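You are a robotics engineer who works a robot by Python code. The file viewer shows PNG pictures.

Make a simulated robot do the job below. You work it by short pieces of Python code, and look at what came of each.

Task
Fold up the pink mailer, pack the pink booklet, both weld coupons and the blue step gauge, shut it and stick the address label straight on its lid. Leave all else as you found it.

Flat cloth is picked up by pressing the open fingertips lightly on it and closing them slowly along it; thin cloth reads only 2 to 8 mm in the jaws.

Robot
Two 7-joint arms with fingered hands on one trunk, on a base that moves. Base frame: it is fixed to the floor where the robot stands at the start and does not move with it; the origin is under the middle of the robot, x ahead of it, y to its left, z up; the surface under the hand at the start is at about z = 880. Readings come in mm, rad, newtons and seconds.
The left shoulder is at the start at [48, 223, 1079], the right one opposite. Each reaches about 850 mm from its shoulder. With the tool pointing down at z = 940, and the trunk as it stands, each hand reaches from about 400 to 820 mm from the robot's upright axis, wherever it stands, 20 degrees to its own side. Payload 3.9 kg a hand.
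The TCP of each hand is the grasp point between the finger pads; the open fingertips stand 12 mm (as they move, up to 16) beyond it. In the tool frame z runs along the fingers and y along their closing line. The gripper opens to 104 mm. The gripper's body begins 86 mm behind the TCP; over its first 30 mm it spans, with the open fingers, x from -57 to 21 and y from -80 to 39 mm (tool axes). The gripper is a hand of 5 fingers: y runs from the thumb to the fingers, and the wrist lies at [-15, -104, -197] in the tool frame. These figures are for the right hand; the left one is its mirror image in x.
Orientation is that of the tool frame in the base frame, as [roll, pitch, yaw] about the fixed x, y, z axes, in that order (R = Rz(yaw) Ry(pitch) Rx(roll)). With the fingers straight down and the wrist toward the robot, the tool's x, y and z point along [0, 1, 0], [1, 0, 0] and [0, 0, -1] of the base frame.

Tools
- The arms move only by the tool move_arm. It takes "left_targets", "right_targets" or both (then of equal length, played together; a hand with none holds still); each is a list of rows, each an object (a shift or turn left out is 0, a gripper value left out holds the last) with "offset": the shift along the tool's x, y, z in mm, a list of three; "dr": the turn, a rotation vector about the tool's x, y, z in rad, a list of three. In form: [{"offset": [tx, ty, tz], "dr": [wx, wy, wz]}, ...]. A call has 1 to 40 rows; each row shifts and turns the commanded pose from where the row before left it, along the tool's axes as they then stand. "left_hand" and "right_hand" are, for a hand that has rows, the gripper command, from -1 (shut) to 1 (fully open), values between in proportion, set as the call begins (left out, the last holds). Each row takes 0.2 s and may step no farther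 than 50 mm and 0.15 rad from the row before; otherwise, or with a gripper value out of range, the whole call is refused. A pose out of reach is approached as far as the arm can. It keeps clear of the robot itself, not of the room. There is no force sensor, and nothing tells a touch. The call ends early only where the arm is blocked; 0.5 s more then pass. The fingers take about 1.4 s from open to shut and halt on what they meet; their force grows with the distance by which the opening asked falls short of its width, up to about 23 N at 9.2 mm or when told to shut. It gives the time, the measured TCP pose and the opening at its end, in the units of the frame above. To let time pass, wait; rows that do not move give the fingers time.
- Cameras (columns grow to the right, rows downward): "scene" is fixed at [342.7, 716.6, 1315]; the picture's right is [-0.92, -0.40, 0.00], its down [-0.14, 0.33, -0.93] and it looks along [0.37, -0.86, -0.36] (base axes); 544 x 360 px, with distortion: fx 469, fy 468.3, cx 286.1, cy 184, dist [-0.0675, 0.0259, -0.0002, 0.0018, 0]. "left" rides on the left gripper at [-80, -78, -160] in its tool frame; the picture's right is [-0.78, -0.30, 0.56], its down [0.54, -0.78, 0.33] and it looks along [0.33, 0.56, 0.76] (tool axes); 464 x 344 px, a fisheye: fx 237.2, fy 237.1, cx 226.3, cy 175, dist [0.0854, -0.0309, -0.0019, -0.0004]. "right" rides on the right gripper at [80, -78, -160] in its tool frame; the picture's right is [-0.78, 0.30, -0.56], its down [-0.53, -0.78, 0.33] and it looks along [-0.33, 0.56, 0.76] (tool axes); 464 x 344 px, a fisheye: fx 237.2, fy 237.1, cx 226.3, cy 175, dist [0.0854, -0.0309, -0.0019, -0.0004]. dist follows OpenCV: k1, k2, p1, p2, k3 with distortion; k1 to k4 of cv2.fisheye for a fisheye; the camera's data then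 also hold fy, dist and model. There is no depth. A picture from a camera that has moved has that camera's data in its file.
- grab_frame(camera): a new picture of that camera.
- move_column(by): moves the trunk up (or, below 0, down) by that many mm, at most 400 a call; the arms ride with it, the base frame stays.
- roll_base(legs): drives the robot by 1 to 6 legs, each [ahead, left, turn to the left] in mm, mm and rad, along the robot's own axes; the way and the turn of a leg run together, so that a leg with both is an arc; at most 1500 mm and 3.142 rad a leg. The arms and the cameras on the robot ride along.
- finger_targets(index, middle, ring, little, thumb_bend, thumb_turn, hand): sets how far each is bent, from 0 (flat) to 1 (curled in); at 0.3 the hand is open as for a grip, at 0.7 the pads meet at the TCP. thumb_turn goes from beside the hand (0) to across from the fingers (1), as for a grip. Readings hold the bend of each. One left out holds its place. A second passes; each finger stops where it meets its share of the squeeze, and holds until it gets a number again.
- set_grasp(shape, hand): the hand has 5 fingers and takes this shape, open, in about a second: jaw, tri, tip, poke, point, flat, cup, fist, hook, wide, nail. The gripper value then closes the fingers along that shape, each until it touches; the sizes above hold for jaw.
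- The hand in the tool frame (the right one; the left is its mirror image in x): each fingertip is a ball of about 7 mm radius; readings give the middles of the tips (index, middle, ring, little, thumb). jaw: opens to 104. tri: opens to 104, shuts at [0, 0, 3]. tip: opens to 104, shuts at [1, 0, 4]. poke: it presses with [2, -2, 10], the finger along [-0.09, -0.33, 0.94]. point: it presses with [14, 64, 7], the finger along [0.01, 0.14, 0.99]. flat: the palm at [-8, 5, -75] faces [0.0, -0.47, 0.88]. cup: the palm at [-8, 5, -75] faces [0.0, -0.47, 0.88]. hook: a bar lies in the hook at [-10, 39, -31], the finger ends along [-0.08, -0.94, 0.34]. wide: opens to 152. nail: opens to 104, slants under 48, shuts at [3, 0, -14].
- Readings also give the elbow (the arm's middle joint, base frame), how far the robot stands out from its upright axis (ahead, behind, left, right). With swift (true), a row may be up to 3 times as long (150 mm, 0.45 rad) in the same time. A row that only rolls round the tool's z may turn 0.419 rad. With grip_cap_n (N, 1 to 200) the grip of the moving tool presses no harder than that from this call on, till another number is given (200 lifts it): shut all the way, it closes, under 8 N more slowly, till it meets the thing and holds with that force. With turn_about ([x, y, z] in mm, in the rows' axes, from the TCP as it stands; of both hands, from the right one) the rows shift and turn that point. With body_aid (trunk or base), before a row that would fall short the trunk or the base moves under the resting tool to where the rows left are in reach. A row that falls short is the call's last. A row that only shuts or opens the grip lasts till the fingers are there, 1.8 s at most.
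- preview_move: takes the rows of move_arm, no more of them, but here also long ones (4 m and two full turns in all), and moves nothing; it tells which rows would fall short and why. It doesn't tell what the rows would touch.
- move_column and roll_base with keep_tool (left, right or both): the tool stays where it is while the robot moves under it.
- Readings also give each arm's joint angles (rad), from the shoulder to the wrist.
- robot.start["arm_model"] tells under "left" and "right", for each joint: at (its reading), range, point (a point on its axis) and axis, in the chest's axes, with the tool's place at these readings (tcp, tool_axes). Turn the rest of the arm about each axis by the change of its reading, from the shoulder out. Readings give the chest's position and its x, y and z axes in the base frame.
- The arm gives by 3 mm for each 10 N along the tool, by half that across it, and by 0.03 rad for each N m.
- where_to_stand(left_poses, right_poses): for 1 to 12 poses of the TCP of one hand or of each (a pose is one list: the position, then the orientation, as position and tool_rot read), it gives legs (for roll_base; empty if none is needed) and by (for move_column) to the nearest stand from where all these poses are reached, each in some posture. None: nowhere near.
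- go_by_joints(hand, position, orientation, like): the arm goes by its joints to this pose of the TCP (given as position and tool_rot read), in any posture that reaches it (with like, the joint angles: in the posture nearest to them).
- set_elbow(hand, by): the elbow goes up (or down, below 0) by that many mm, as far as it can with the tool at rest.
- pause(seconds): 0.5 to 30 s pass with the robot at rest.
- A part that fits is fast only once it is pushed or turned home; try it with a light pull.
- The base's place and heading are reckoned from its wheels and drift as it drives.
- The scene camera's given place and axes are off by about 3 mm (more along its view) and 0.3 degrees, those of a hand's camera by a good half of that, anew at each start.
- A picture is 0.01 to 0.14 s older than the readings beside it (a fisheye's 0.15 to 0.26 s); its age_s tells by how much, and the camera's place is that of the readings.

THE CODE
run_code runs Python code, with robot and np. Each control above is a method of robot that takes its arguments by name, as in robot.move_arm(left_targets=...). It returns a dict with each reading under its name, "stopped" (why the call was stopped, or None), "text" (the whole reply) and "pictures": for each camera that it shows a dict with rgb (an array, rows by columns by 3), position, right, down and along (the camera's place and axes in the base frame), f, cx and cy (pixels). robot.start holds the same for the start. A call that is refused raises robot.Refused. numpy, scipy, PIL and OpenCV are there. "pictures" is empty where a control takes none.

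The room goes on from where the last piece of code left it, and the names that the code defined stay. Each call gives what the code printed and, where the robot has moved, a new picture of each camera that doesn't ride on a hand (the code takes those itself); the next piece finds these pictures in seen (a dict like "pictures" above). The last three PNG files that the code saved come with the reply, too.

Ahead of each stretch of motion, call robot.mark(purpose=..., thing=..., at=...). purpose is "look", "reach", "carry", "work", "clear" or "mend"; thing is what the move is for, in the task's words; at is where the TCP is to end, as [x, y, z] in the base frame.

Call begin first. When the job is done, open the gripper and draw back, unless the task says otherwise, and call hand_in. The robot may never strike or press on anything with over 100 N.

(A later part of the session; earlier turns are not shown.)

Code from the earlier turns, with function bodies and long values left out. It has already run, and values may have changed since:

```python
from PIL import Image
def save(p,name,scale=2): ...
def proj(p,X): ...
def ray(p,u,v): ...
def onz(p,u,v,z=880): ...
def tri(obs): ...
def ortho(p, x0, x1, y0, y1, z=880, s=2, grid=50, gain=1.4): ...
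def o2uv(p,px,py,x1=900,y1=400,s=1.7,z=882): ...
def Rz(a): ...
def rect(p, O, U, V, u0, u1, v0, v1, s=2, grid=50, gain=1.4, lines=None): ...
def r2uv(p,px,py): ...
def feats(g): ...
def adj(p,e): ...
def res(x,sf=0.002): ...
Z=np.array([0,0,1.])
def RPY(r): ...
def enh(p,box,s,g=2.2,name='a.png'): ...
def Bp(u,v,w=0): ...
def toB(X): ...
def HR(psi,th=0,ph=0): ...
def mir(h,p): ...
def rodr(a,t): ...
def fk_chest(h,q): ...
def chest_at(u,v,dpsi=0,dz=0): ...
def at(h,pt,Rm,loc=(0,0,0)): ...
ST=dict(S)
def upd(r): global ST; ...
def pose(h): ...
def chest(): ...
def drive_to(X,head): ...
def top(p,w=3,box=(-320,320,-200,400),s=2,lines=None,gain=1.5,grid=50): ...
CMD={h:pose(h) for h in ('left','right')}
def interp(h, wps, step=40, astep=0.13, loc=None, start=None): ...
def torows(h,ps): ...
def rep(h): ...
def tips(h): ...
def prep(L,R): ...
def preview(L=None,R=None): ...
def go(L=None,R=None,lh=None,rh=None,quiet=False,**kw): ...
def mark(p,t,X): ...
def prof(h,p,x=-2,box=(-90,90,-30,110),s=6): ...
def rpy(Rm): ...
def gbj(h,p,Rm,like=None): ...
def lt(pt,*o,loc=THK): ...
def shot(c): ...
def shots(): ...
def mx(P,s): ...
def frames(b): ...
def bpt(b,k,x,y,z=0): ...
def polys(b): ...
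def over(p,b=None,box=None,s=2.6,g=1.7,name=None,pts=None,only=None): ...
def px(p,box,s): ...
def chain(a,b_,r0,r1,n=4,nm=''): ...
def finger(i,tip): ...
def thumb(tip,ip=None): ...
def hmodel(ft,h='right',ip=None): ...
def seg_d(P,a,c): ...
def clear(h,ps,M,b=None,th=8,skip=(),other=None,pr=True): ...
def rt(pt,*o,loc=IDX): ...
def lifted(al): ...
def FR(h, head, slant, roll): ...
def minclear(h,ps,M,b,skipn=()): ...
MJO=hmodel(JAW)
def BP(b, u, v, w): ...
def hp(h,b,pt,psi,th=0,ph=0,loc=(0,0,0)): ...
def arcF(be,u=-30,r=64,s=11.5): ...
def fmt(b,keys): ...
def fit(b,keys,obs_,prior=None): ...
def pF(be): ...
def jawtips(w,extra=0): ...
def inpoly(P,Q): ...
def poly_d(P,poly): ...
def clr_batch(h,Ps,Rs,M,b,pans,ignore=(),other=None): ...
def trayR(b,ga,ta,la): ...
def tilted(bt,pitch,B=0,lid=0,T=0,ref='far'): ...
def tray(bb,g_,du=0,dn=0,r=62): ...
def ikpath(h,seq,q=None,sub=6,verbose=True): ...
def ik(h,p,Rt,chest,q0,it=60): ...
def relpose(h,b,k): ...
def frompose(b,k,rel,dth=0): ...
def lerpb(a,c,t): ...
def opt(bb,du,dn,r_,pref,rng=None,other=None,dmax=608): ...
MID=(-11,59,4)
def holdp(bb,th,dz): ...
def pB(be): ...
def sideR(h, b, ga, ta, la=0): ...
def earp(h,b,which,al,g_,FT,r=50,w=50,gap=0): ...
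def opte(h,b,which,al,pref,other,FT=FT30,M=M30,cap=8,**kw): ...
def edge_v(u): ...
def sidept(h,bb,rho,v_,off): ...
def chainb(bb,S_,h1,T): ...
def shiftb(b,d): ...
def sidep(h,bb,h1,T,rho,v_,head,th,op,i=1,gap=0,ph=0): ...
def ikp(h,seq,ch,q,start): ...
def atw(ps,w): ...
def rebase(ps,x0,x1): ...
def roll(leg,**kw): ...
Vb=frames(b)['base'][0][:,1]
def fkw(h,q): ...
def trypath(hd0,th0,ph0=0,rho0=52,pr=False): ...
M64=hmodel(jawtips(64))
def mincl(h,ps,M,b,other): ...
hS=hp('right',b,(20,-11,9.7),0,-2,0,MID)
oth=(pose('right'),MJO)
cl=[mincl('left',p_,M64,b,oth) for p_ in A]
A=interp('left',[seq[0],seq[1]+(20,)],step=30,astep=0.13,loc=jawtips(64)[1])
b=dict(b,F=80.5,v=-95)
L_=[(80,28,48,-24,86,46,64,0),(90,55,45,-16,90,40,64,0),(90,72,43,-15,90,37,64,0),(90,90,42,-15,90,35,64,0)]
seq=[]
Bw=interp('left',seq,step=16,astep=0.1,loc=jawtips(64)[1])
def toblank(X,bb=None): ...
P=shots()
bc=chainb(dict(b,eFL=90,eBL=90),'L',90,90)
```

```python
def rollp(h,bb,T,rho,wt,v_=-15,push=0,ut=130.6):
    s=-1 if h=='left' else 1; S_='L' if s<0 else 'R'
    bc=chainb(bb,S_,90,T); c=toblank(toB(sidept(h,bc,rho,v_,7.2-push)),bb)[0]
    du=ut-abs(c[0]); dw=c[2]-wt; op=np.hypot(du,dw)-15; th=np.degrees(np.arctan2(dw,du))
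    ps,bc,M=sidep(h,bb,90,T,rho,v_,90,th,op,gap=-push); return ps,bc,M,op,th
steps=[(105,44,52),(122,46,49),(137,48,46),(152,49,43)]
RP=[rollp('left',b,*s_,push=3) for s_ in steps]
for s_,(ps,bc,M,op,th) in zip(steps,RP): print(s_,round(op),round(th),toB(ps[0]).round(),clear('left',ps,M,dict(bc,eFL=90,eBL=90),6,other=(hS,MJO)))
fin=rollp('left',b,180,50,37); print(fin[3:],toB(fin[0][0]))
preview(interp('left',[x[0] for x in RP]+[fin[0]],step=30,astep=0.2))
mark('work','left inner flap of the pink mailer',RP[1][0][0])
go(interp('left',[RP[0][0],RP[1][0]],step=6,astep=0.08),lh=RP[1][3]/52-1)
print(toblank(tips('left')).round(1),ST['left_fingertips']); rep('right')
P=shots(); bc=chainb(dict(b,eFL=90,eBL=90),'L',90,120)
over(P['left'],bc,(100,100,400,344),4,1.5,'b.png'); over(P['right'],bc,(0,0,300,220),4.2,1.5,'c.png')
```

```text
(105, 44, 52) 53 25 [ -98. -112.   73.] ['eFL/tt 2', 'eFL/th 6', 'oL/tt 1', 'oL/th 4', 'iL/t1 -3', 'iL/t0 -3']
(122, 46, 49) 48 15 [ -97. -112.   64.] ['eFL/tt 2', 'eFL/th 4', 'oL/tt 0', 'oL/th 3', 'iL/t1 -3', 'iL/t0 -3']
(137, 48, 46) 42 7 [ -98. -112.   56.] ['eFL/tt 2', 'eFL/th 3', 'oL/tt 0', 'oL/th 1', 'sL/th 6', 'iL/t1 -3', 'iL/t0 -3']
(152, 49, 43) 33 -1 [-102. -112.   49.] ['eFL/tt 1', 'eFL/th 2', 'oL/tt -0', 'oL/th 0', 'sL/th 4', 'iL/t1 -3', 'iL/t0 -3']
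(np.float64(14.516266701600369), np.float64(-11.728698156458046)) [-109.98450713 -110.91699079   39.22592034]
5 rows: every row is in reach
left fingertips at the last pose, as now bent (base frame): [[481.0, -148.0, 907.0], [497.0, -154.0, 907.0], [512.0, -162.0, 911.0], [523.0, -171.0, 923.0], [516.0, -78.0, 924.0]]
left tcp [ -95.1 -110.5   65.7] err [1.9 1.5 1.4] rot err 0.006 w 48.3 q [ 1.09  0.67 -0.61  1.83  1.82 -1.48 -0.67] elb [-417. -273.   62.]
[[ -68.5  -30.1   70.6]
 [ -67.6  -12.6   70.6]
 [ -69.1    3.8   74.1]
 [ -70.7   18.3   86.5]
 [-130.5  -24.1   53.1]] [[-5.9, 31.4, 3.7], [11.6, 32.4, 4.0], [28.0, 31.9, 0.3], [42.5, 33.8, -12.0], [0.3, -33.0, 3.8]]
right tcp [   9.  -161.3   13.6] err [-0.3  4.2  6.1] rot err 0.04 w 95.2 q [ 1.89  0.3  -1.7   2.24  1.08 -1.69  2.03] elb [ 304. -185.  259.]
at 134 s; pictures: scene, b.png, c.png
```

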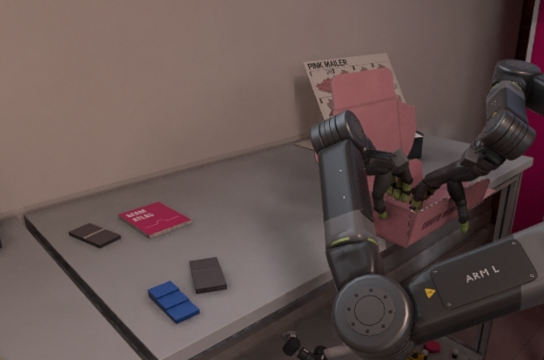

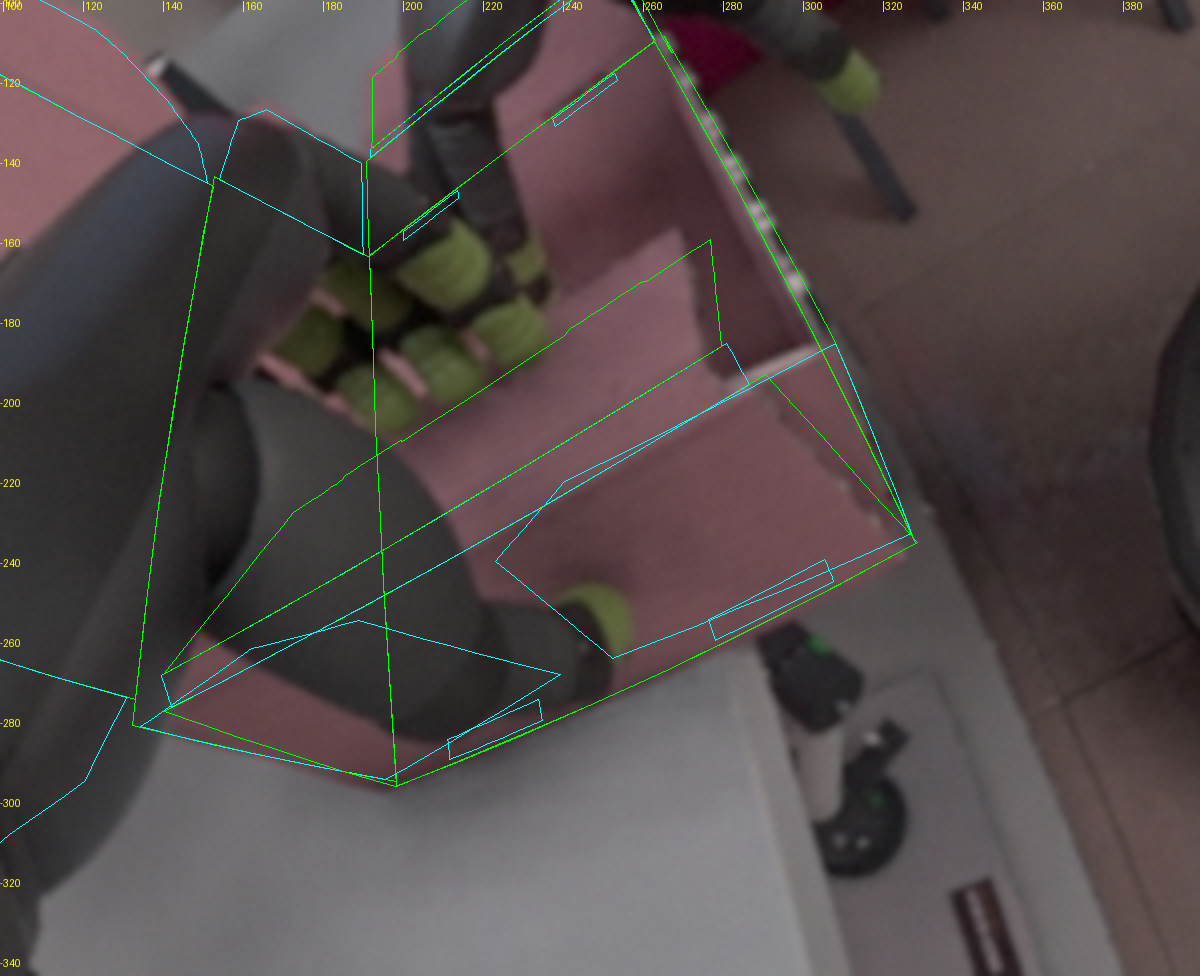

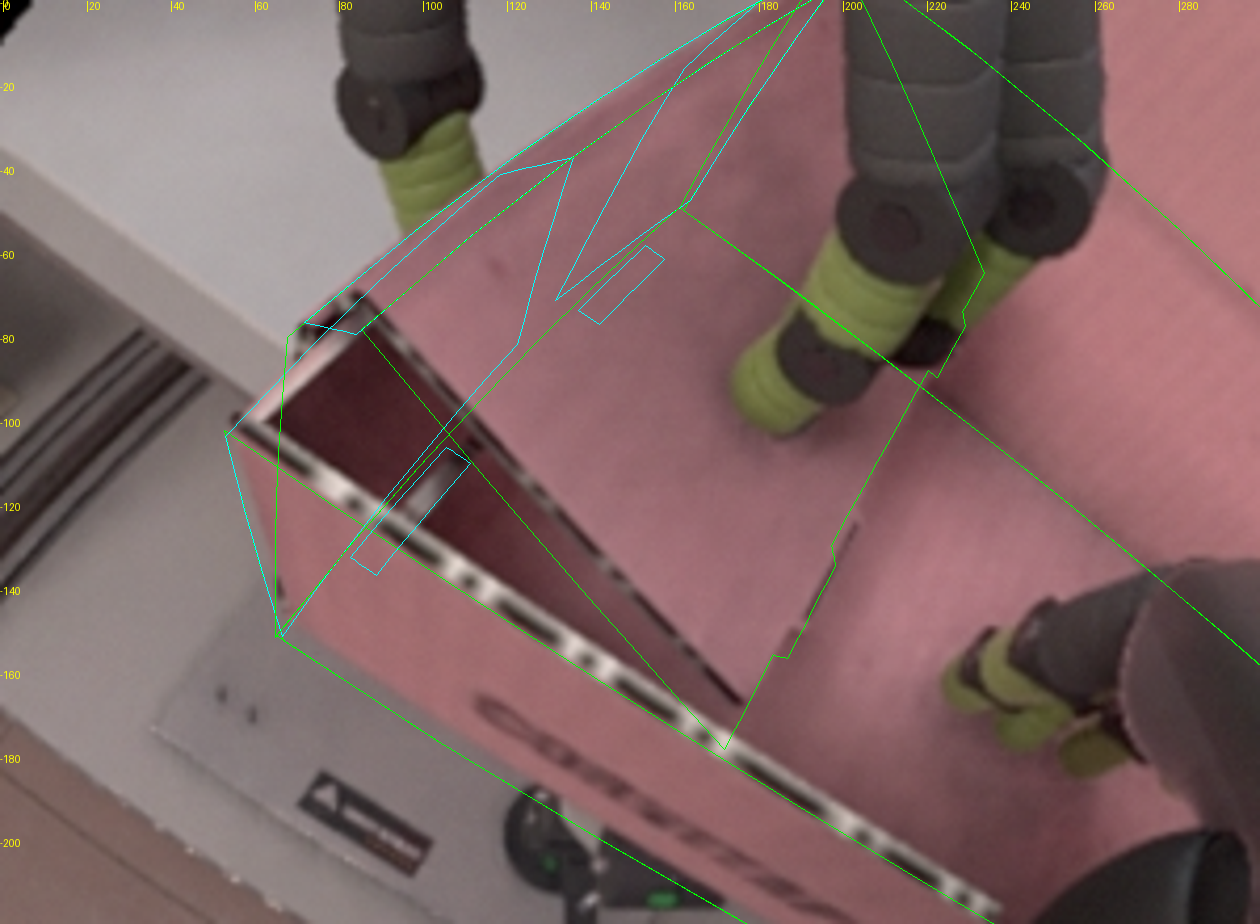

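```python
mark('work','left inner flap of the pink mailer',fin[0][0])
go(interp('left',[RP[2][0],RP[3][0]],step=6,astep=0.08),lh=RP[3][3]/52-1)
print(toblank(tips('left')).round(1))
P1=shot('right')
fin=rollp('left',b,180,49,38,push=1); mid_=rollp('left',b,166,49,40,push=2)
go(interp('left',[mid_[0],fin[0]],step=5,astep=0.06),lh=6/52-1)
print(toblank(tips('left')).round(1),ST['left_fingertips']); rep('right')
P=shots(); bc=chainb(dict(b,eFL=90,eBL=90),'L',90,180)
over(P1,chainb(dict(b,eFL=90,eBL=90),'L',90,150),(0,0,300,220),4.2,1.5,'a.png')
over(P['left'],bc,(100,100,400,344),4,1.5,'b.png'); enh(P['right'],(20,0,240,170),5.5,1.8,'c.png')
```

```text
left tcp [ -94.5 -111.8   65.1] err [ 7.  -0.1 15.7] rot err 0.044 w 45.1 q [ 1.23  0.63 -0.73  1.84  1.7  -1.6  -0.56] elb [-403. -244.   90.]
[[ -70.1  -30.5   62.7]
 [ -66.6  -14.3   63.5]
 [ -72.2    3.3   66.1]
 [ -72.2   17.6   78.4]
 [-126.   -25.2   61.2]]
STOPPED: stopped in row 4 (left hand): the arm was blocked; the commanded pose is now the measured one
left tcp [ -98.5 -108.7   68.5] err [11.9  2.2 28.4] rot err 0.139 w 43.0 q [ 1.31  0.59 -0.78  1.84  1.65 -1.68 -0.5 ] elb [-392. -234.  106.]
time_s: 136.8
left_position: [499.1, -127.0, 948.5]
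left_tool_rot: [-3.067, -0.023, -0.39]
left_width: 43.0
left_shape: jaw
left_bend: [0.53, 0.51, 0.56, 0.57, 0.55, 1.0]
left_fingertips: [[-5.9, 29.7, 4.2], [10.8, 31.8, 3.7], [28.7, 26.1, 0.0], [43.3, 27.3, -11.8], [-0.6, -25.7, 3.4]]
left_joint angles: [1.306, 0.59, -0.78, 1.841, 1.653, -1.681, -0.501]
left_elbow: [467.3, 190.5, 986.2]
right_position: [419.9, -212.2, 893.7]
right_tool_rot: [3.122, -0.007, 1.183]
right_width: 93.1
right_shape: jaw
right_bend: [0.3, 0.35, 0.3, 0.31, 0.35, 0.97]
right_fingertips: [[5.9, 59.7, 3.5], [-13.4, 53.5, 5.1], [-26.3, 59.3, 0.2], [-43.1, 55.6, -18.6], [0.0, -58.7, 0.7]]
right_joint angles: [1.894, 0.304, -1.7, 2.25, 1.068, -1.691, 2.026]
right_elbow: [305.7, -486.6, 1138.9]
left joints allow a turn about the tool's z of: [2.618, -3.665]
trunk travel left (down, up): [-203.0, 188.0]
robot x, y, heading: [53.6, -91.2, -0.307]
stands out: [503.0, 414.0, 473.0, 367.0]
chest position: [63.3, -90.3, 1085.9]
chest axes: [[0.9452, -0.2992, -0.1304], [0.3016, 0.9534, -0.0015], [0.1248, -0.0379, 0.9915]]
stopped in row 4 (left hand): the arm was blocked; the commanded pose is now the measured one
[[ -74.   -28.5   62. ]
 [ -71.9  -11.8   62.7]
 [ -77.3    6.    67.2]
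 [ -75.3   20.3   79.2]
 [-129.2  -23.3   67. ]] [[-5.9, 29.7, 4.2], [10.8, 31.8, 3.7], [28.7, 26.1, 0.0], [43.3, 27.3, -11.8], [-0.6, -25.7, 3.4]]
right tcp [   6.4 -158.8   13.7] err [-2.8  6.8  6.2] rot err 0.055 w 93.1 q [ 1.89  0.3  -1.7   2.25  1.07 -1.69  2.03] elb [ 302. -186.  259.]
at 137 s; pictures: scene, a.png, b.png, c.png
```

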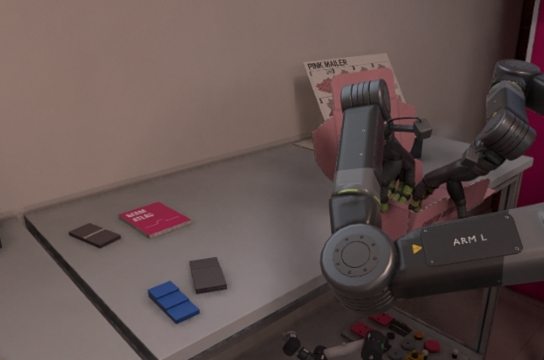

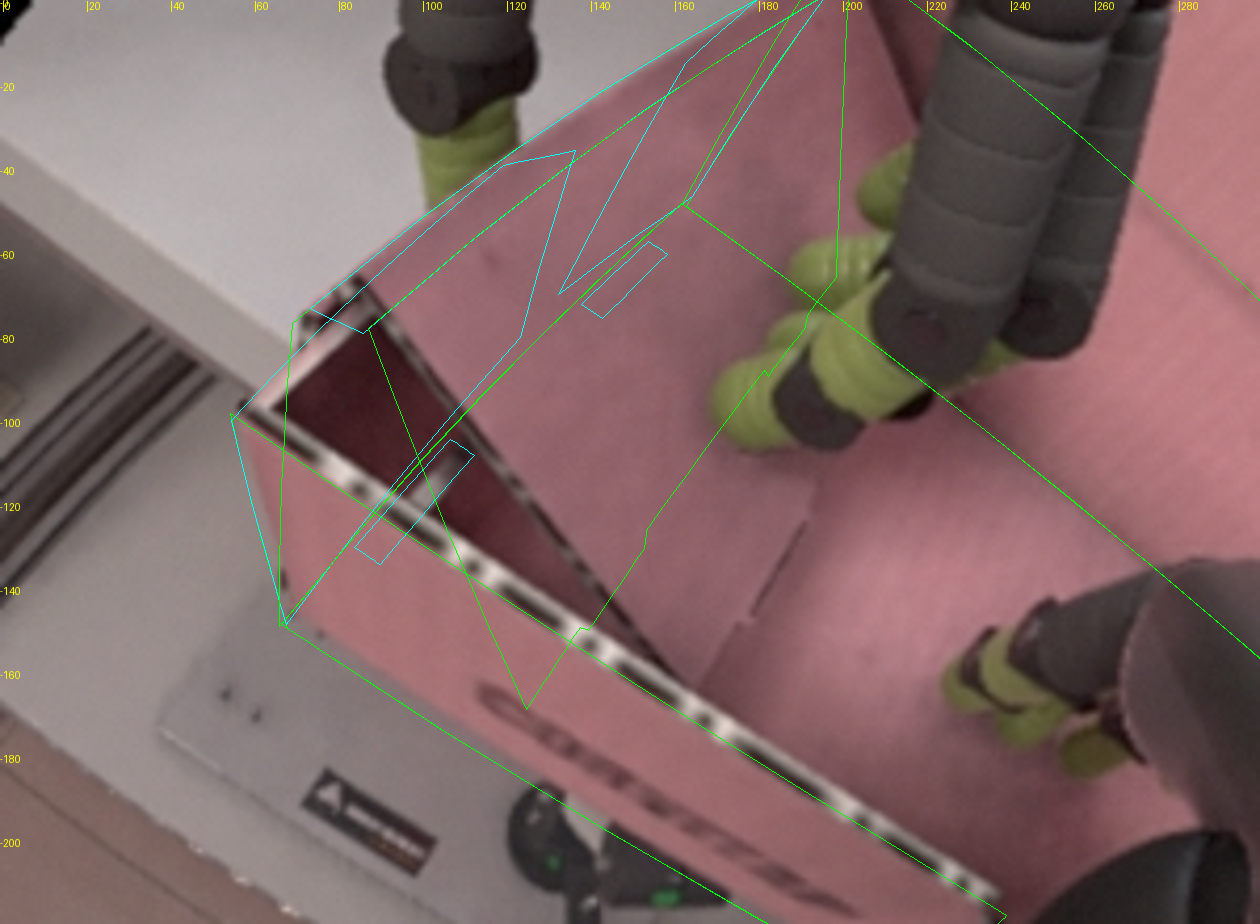

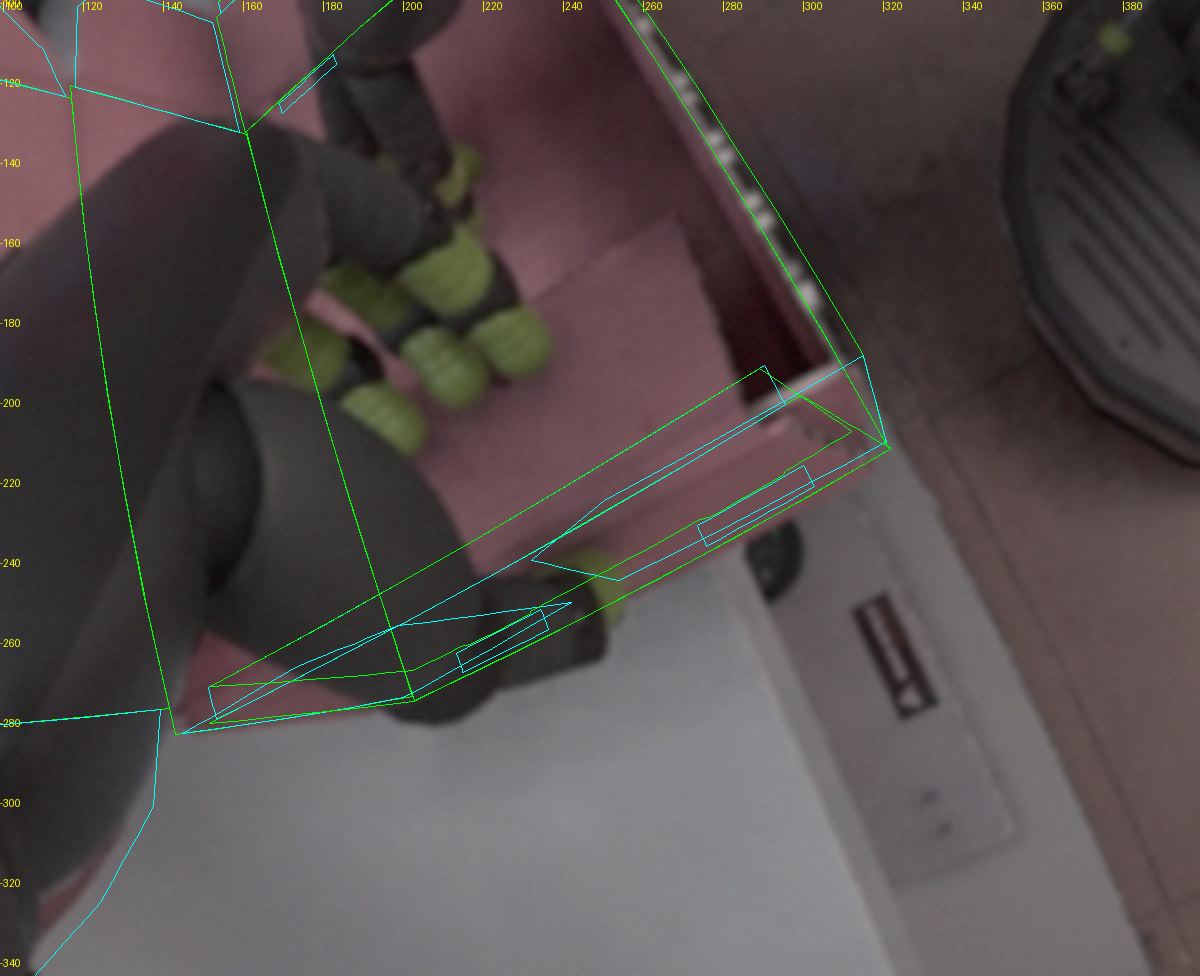

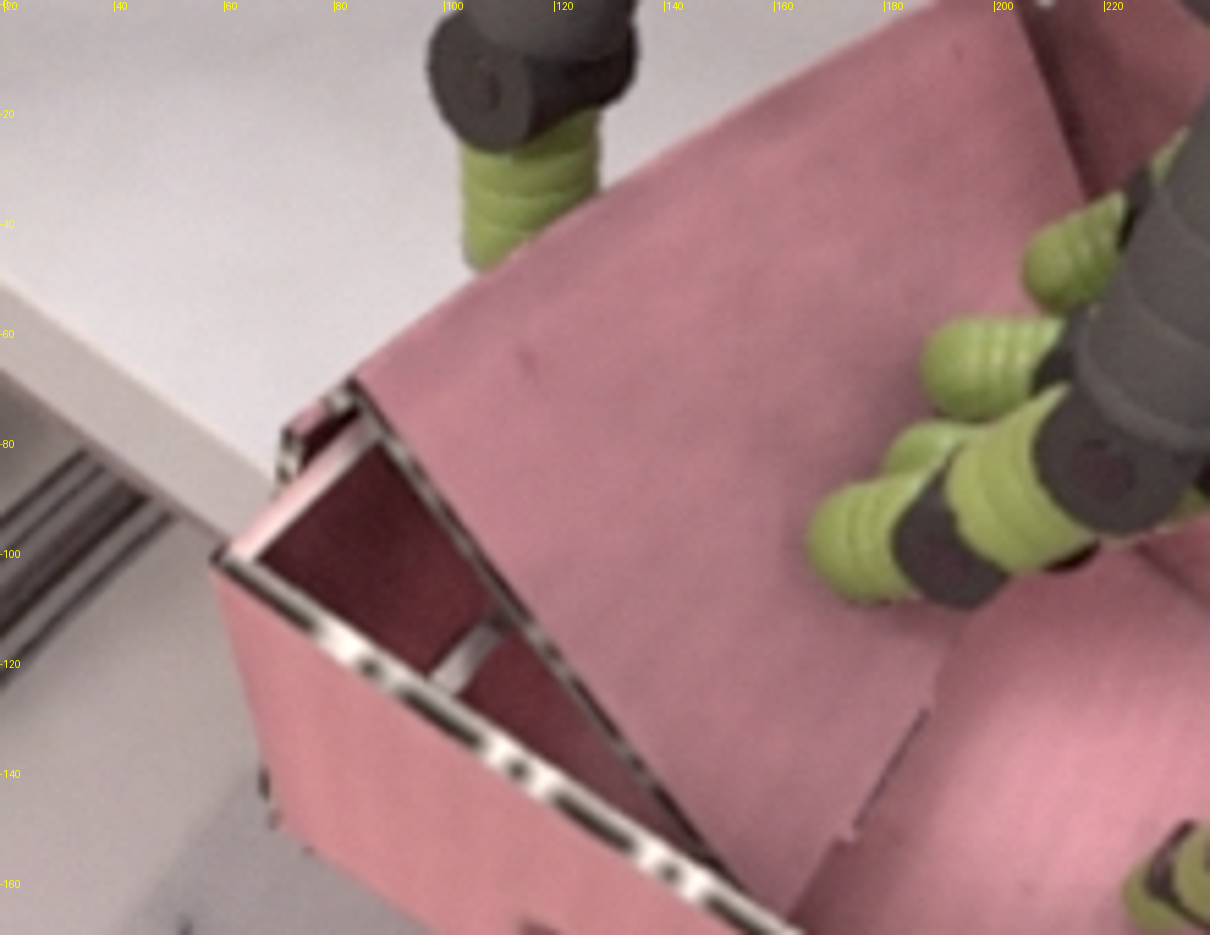

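```python
bc=dict(b,eFL=90,eBL=90,oL=90,sL=35,iL=93)
over(P['scene'],bc,(275,50,515,280),4.6,1.5,'a.png'); over(P['right'],bc,None,2.8,1.6,'b.png'); enh(P['left'],(80,60,340,300),4.6,2.2,'c.png')
print(clear('left',pose('left'),hmodel(np.array(ST['left_fingertips'])*[-1,1,1]),bc,25,other=(pose('right'),MJO)))
```

```text
['eFL/th -0', 'eFL/tt 0', 'oL/th -2', 'oL/tt -1', 'sL/th -1', 'sL/tt 7', 'iL/t0 -5', 'iL/t1 -3', 'hand/f0 23']
at 137 s; pictures: a.png, b.png, c.png
```

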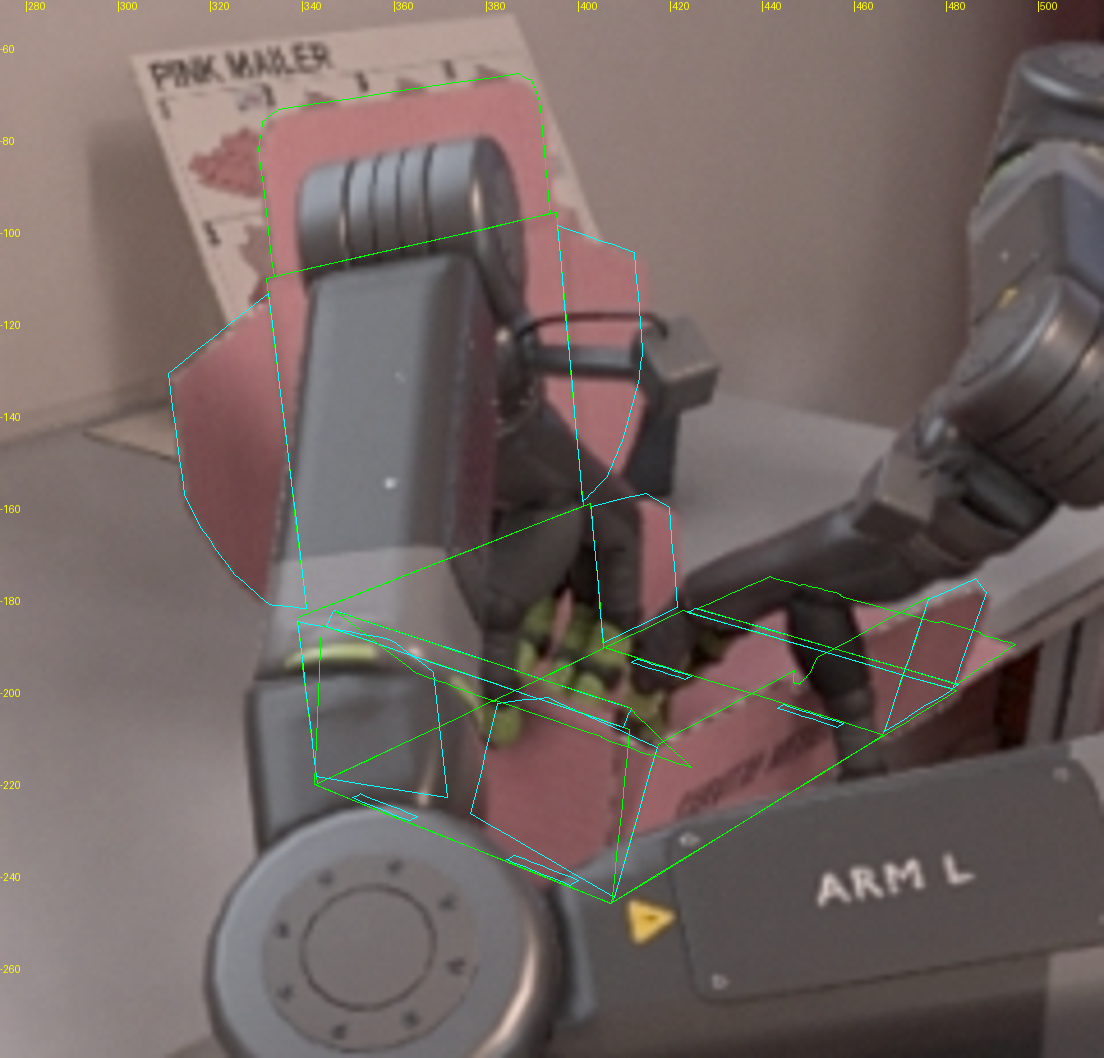

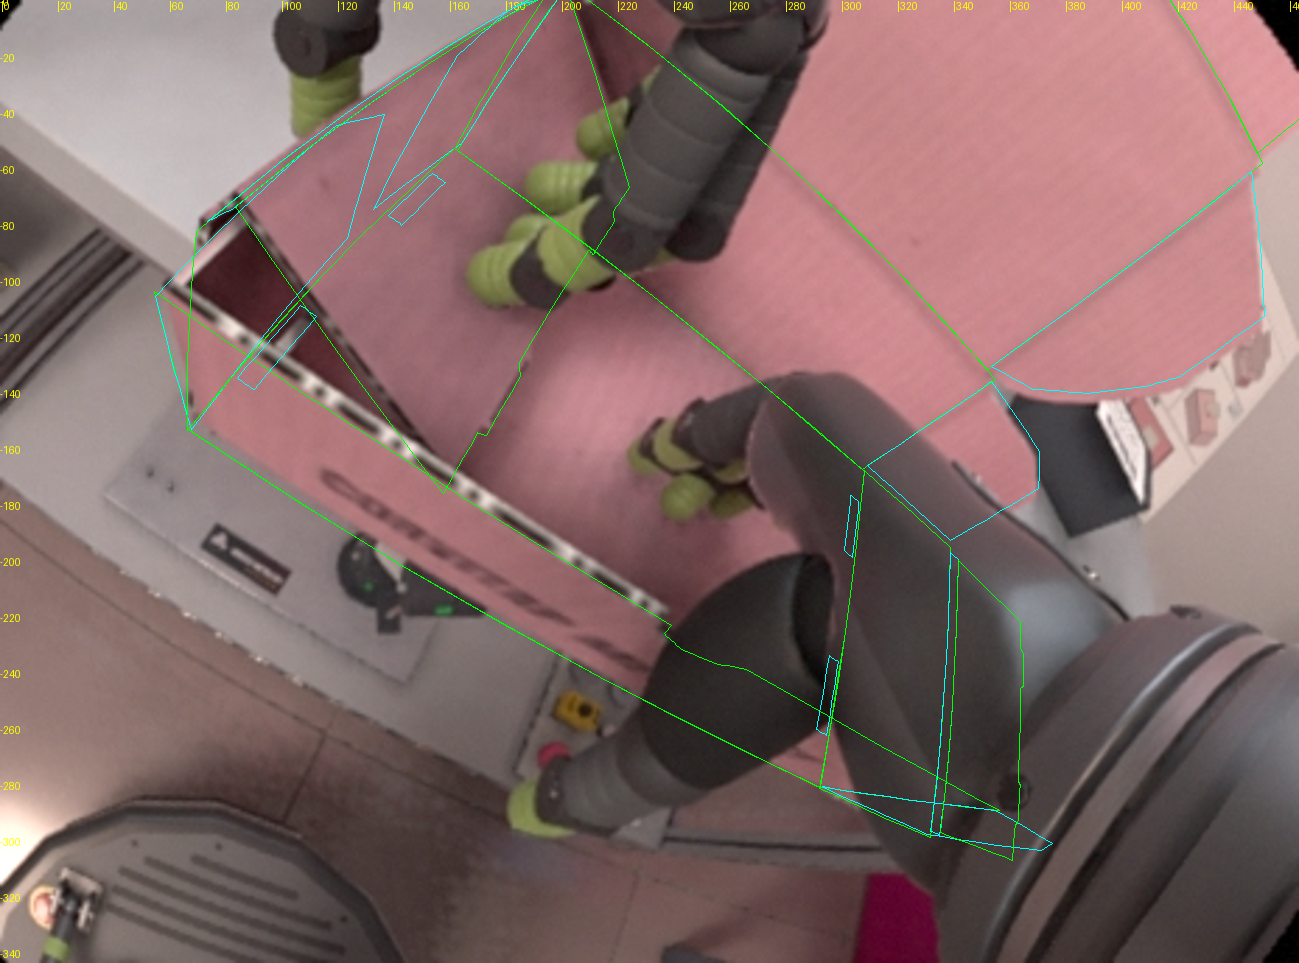

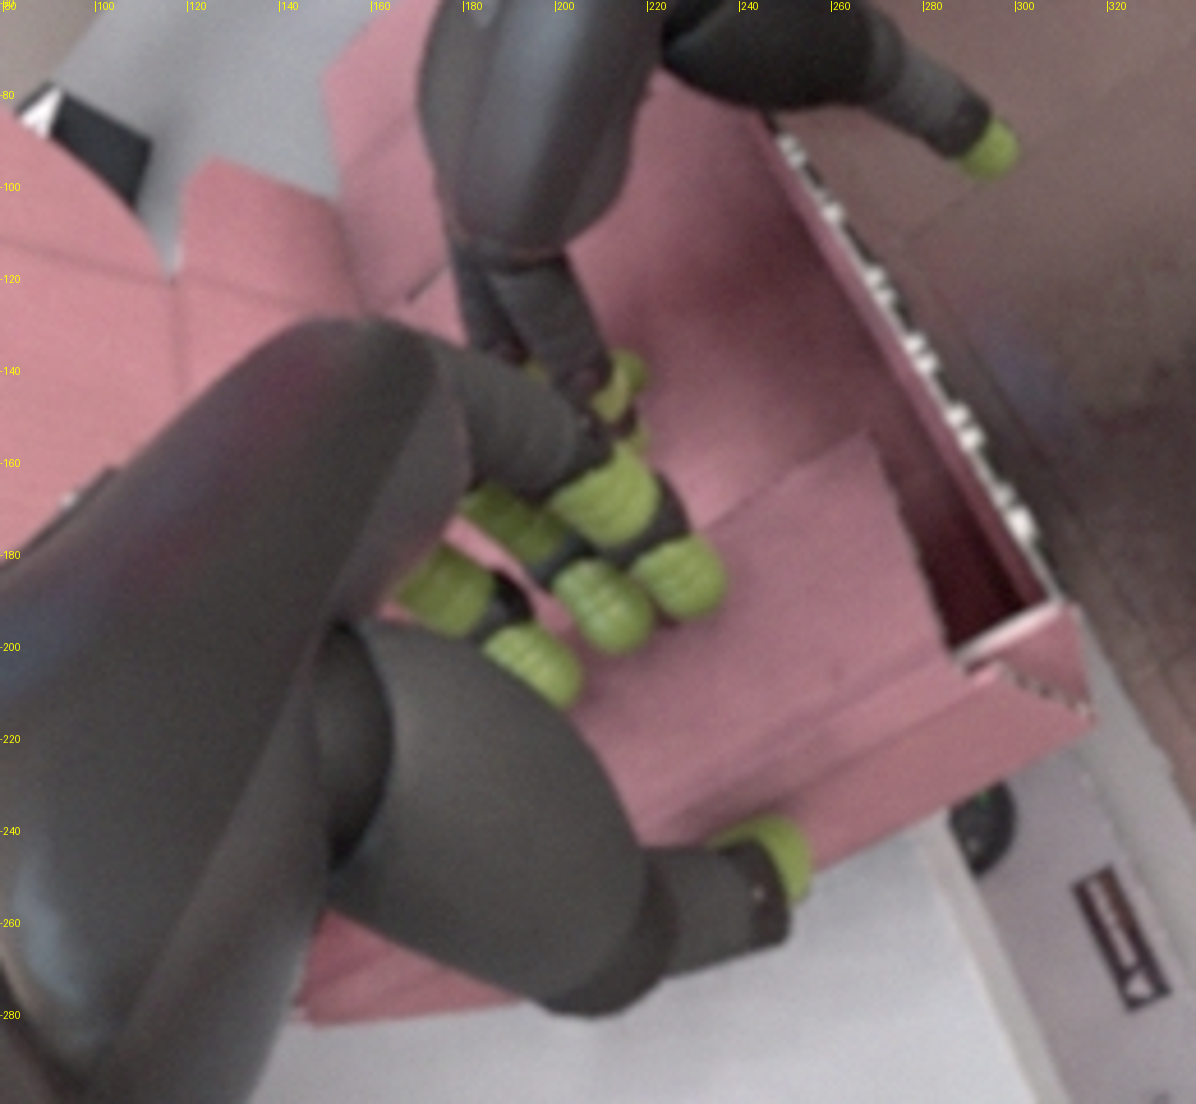

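```python
rel=rollp('left',b,108,44,58,push=0); print(rel[3:],toB(rel[0][0]))
mark('mend','left inner flap of the pink mailer',rel[0][0])
go(interp('left',[rel[0]],step=5,astep=0.07),lh=(rel[3]+2)/52-1)
print(toblank(tips('left')).round(1))
p0,Rr0=CMD['right']
mark('mend','front wall of the pink mailer',p0+14*Vb)
go(R=interp('right',[(p0+15*Vb+1.0*Z,Rr0)],step=4)); print(toblank(tips('right')).round(1))
P=shots(); bc=dict(b,eFL=90,eBL=90,oL=90,sL=35,iL=73,F=90)
over(P['right'],bc,(20,0,320,220),4.2,1.6,'b.png'); over(P['left'],bc,(80,60,380,320),4,2,'c.png')
```

```text
(np.float64(51.825045044117715), np.float64(20.110170724473587)) [ -96.64288555 -112.08423143   76.23322095]
left tcp [ -97.3 -110.4   72.5] err [-0.6  1.7 -3.7] rot err 0.026 w 53.6 q [ 1.06  0.67 -0.56  1.83  1.85 -1.48 -0.68] elb [-422. -275.   60.]
[[ -68.6  -30.3   79.6]
 [ -68.6  -12.8   79.8]
 [ -69.6    3.5   83.9]
 [ -70.7   18.7   95.4]
 [-134.1  -24.1   58.2]]
right tcp [   9.3 -146.    15. ] err [-1.3  4.6  6.5] rot err 0.044 w 95.1 q [ 1.89  0.32 -1.7   2.21  1.07 -1.66  1.98] elb [ 309. -186.  260.]
[[   1.4    9.1   12.1]
 [  18.6    8.6   11.3]
 [  33.7    8.7   15.1]
 [  50.6    4.8   33.7]
 [   7.2 -109.3   13.8]]
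at 142 s; pictures: scene, b.png, c.png
```

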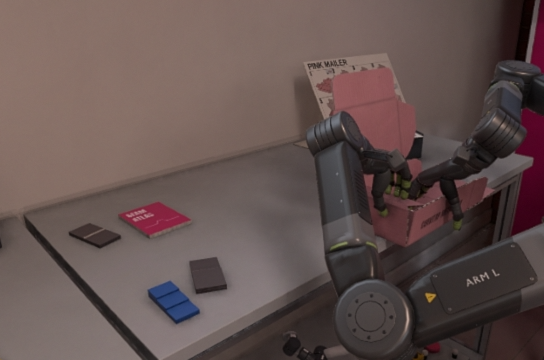

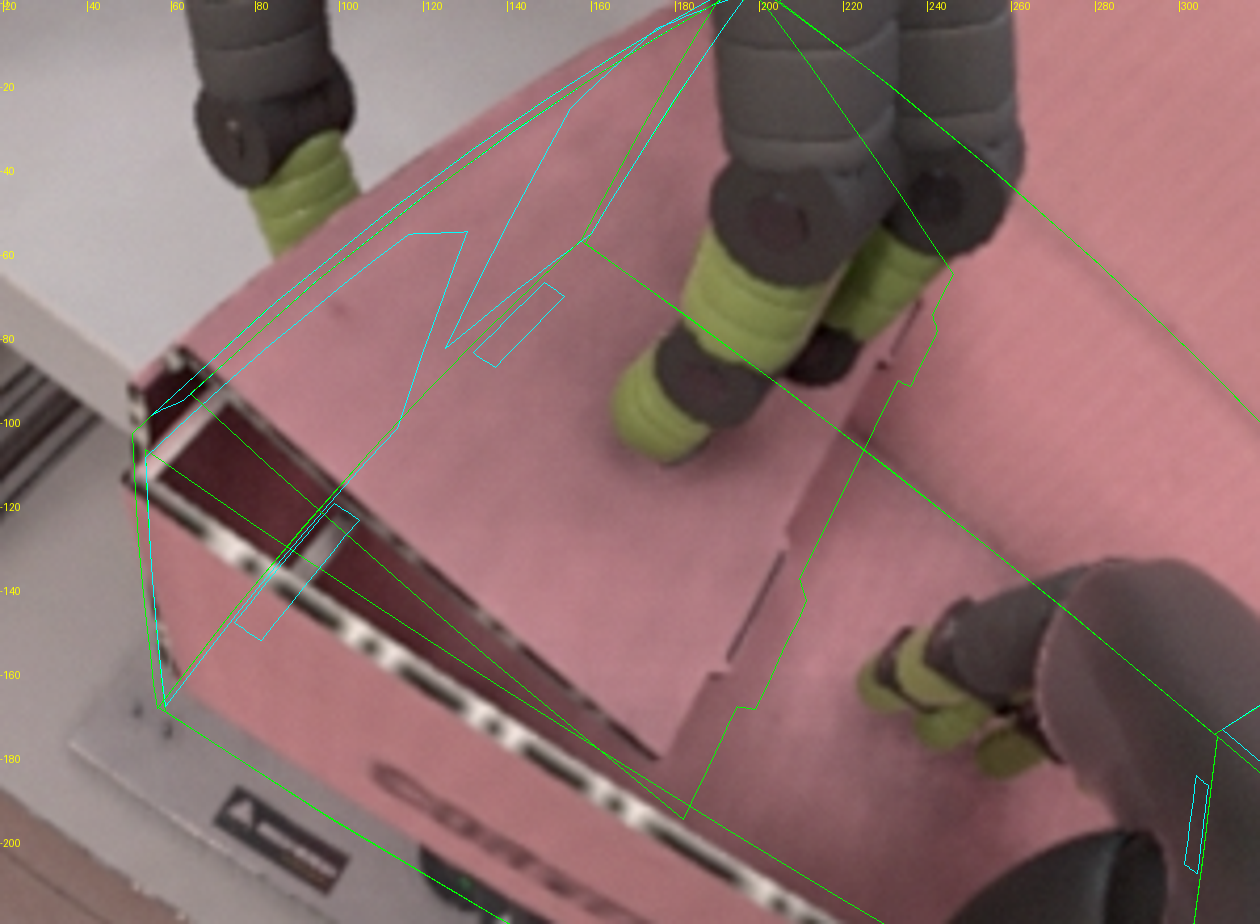

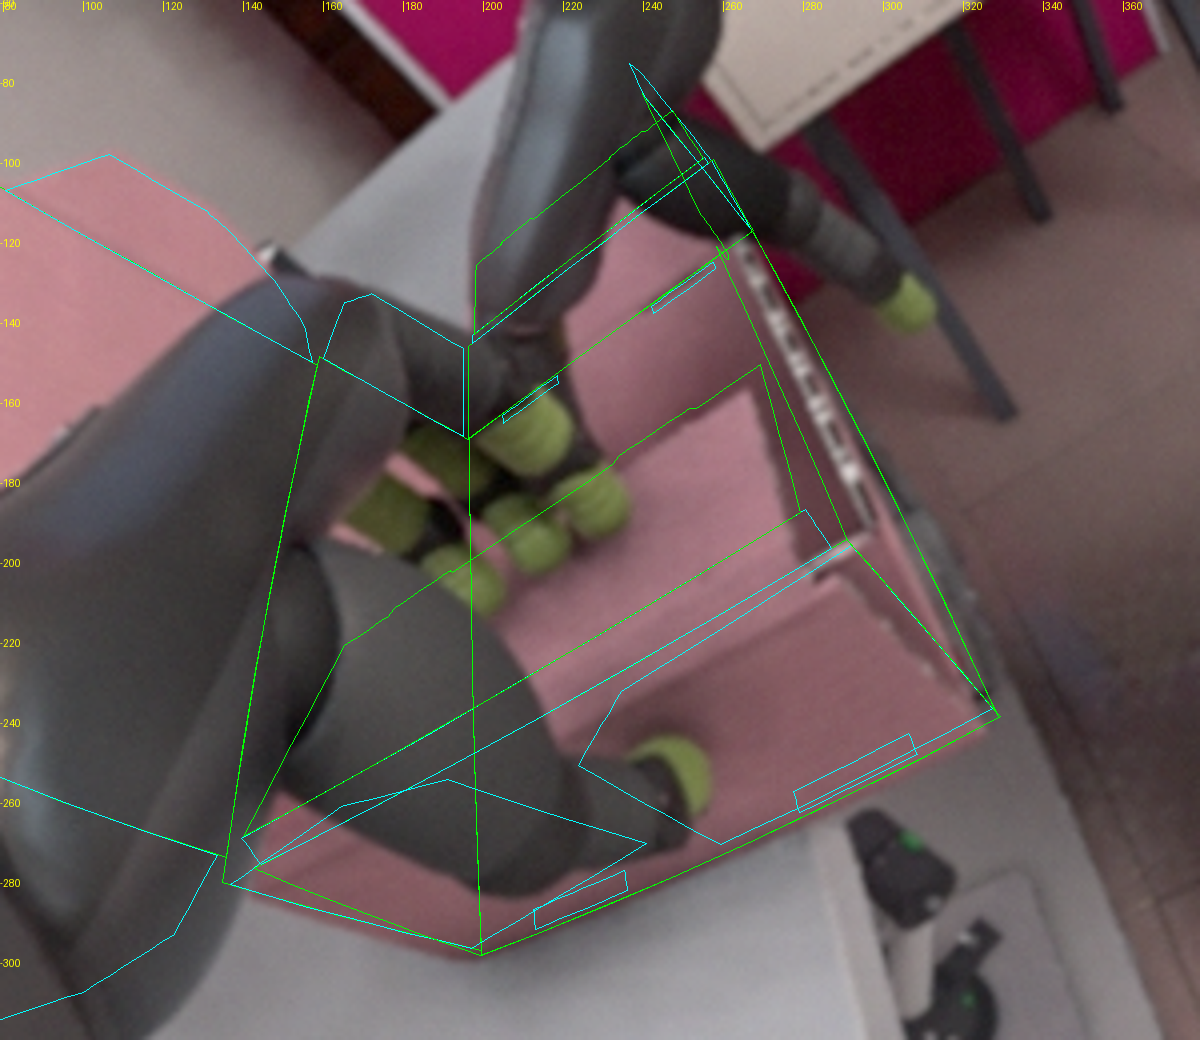

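```python
Pa=P
p0,Rr0=CMD['right']
mark('look','front wall of the pink mailer',p0-11*Vb)
go(R=interp('right',[(p0-11*Vb,Rr0)],step=4)); print(toblank(tips('right')).round(1))
P=shots()
a=enh(Pa['left'],(230,90,350,260),5,2,None); c=enh(P['left'],(230,90,350,260),5,2,None)
im=Image.new('RGB',(a.width*2,a.height)); im.paste(a,(0,0)); im.paste(c,(a.width,0)); im.save('a.png')
over(P['right'],bc,(20,0,320,220),4.2,1.6,'b.png')
```

```text
right tcp [   8.2 -154.5   14.2] err [-1.5  7.   5.7] rot err 0.046 w 96.6 q [ 1.88  0.31 -1.7   2.24  1.07 -1.68  2.01] elb [ 303. -185.  257.]
[[ 1.100e+00  6.000e-01  1.140e+01]
 [ 1.790e+01  1.700e+00  1.160e+01]
 [ 3.330e+01  1.000e-01  1.440e+01]
 [ 5.030e+01 -3.800e+00  3.300e+01]
 [ 6.900e+00 -1.188e+02  1.310e+01]]
at 143 s; pictures: scene, a.png, b.png
```

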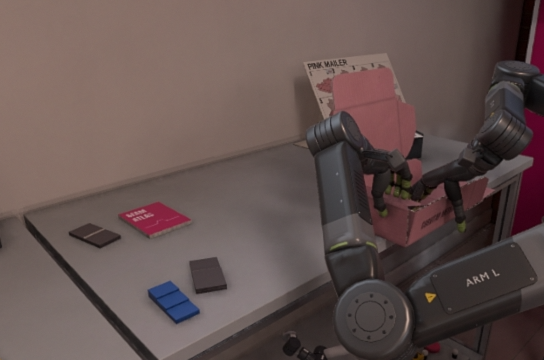

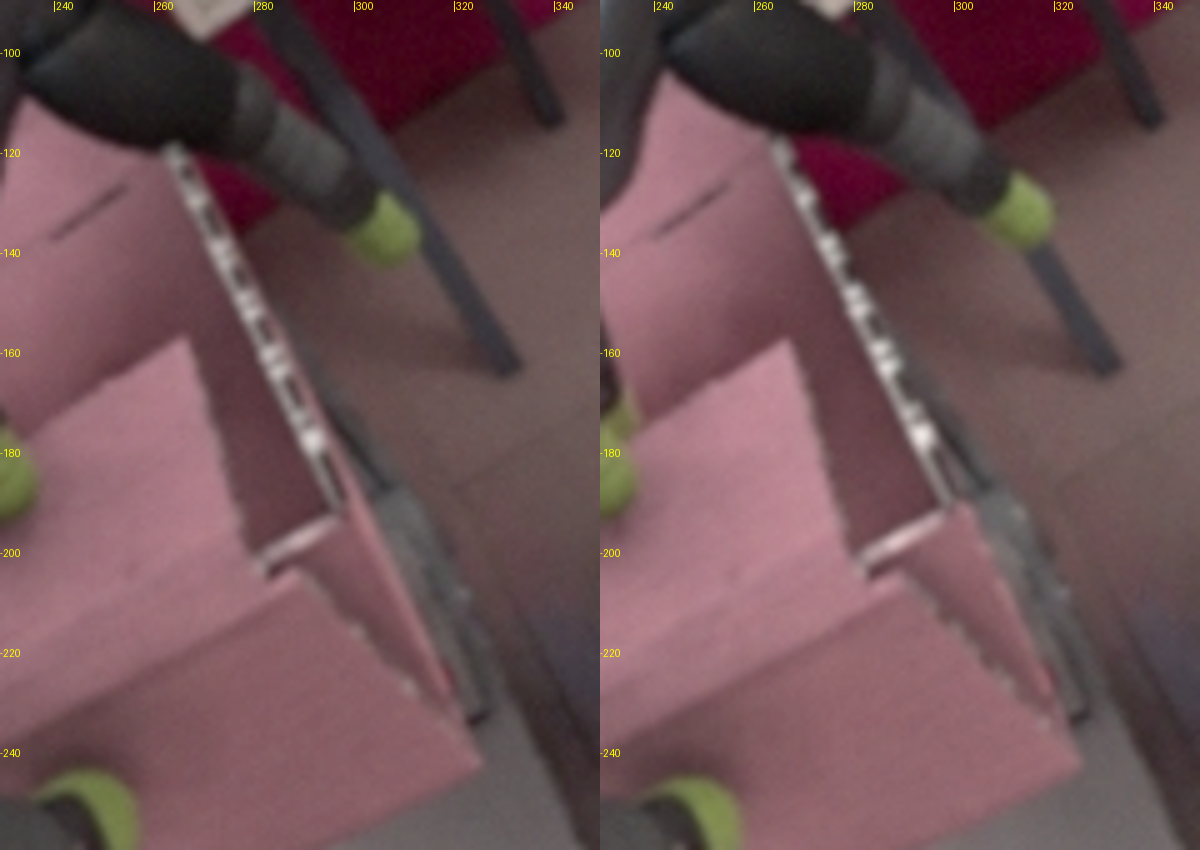

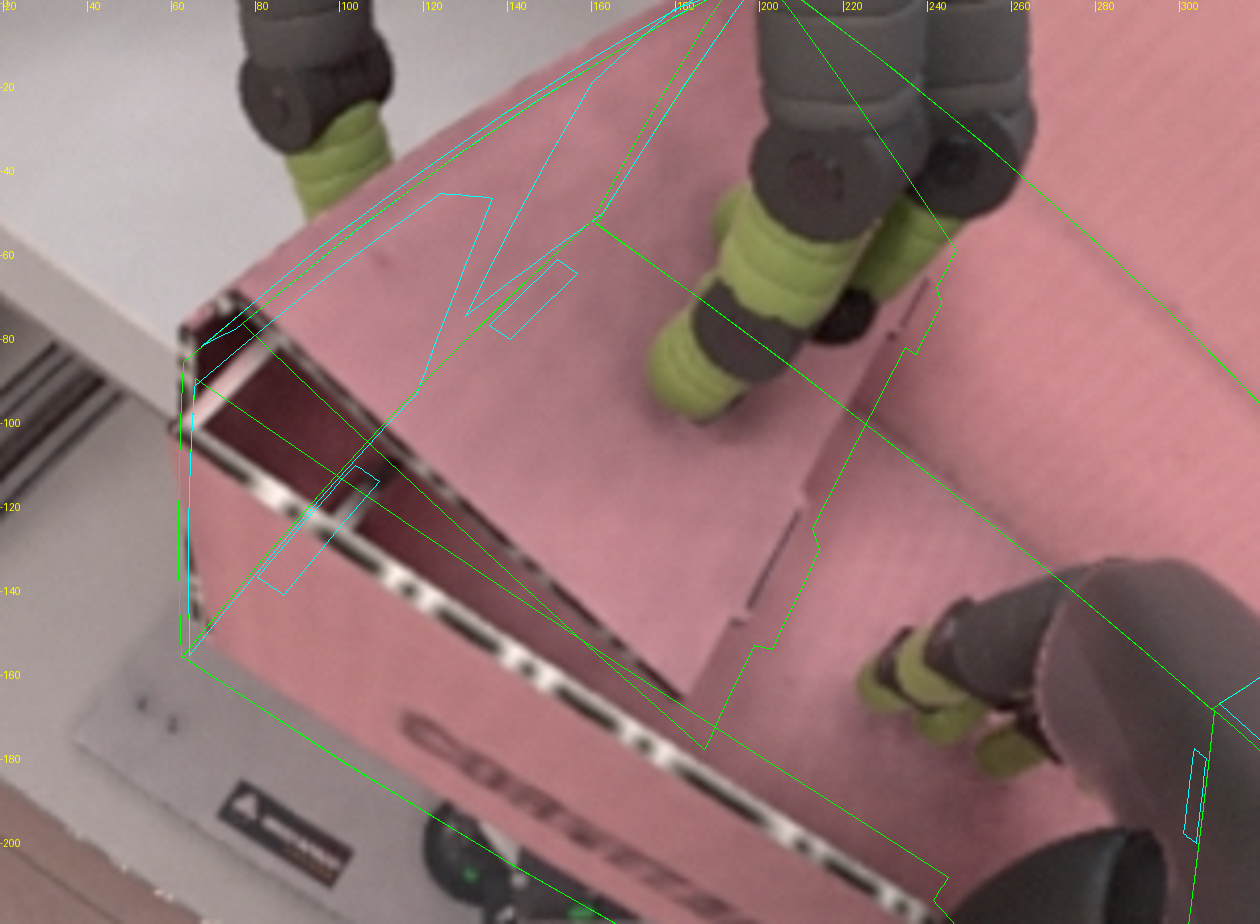

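```python
fr=px(P['right'],(20,0,320,220),4.2)
obs=[fr('F',-118,-155.1,178,425),fr('oL',-198,-79,186,332),fr('iL',-282,-73,686,698),fr('iL',-285,-52,748,608),fr('iL',-285,-30,802,510),fr('iL',-206,-75,236,295)]
b3=fit(dict(b,oL=87,sL=35,iL=73,F=86,eFL=90,eBL=90),['v','F','oL','sL','iL'],obs)
b=dict(b3,B=77.5,lid=0,v=-92.5)
def tuckp(bb,gap,down=25,th=22,u_=35): 
    return at('right',toB(bpt(bb,'T',u_,380.6-down,-2.6-7.2-gap)),HR(bb['yaw'],th),MID)
hR=lambda pt,th: hp('right',b,pt,0,th,0,MID)
pre=[hR((22,4,60),0),hR((28,30,170),10),hR((35,100,295),20),hR((35,145,320),22),hR((35,168,305),22),tuckp(b,6)]
bpull=[dict(b,B=B_,lid=l_,T=l_/3) for B_,l_ in ((80,4),(86,5),(92,6))]
A=interp('right',pre,step=45,astep=0.13,loc=MID)
ML=hmodel(np.array(ST['left_fingertips'])*[-1,1,1]); oL=(pose('left'),ML)
for p_ in A: print(toB(p_[0]).round(),clear('right',p_,MJO,b,12,other=oL))
for bb in bpull: print(toB(tuckp(bb,0)[0]).round(),clear('right',tuckp(bb,0),MJO,bb,8,other=oL),[c for c in clear('left',pose('left'),ML,bb,30) if c[0] in 'ldBT'])
Bw=interp('right',[tuckp(bb,0) for bb in bpull],step=18,start=A[-1]); preview(R=A+Bw)
```

```text
{'v': -91.2, 'F': 83.2, 'oL': 87.8, 'sL': 27.0, 'iL': 83.8} res [[-4.0, -3.7], [-0.5, -1.1], [-0.2, 2.3], [1.5, 1.1], [0.3, 1.7], [-0.4, -4.0]]
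[  11. -155.   36.] ['F/th 8']
[  13. -148.   64.] ['F/th 9']
[  15. -140.   97.] []
[  18. -131.  130.] []
[  21. -123.  164.] []
[  24. -105.  192.] []
[ 27. -87. 221.] []
[ 31. -70. 250.] []
[ 34. -52. 279.] []
[ 36. -29. 290.] []
[ 38.  -6. 302.] []
[ 40.  17. 287.] []
[ 39.   3. 251.] ['T/t3 -8', 'T/f2 -7']
[ 36. -29. 258.] ['T/f0 -8', 'T/f2 -8'] []
[ 33. -62. 261.] ['T/t3 -7', 'T/f0 -7'] []
[ 30. -94. 261.] ['T/f2 -9', 'T/f0 -8'] []
19 rows: every row is in reach
right fingertips at the last pose, as now bent (base frame): [[523.0, -267.0, 1170.0], [517.0, -283.0, 1169.0], [509.0, -297.0, 1172.0], [493.0, -308.0, 1188.0], [421.0, -231.0, 1122.0]]
at 146 s; pictures: scene
```

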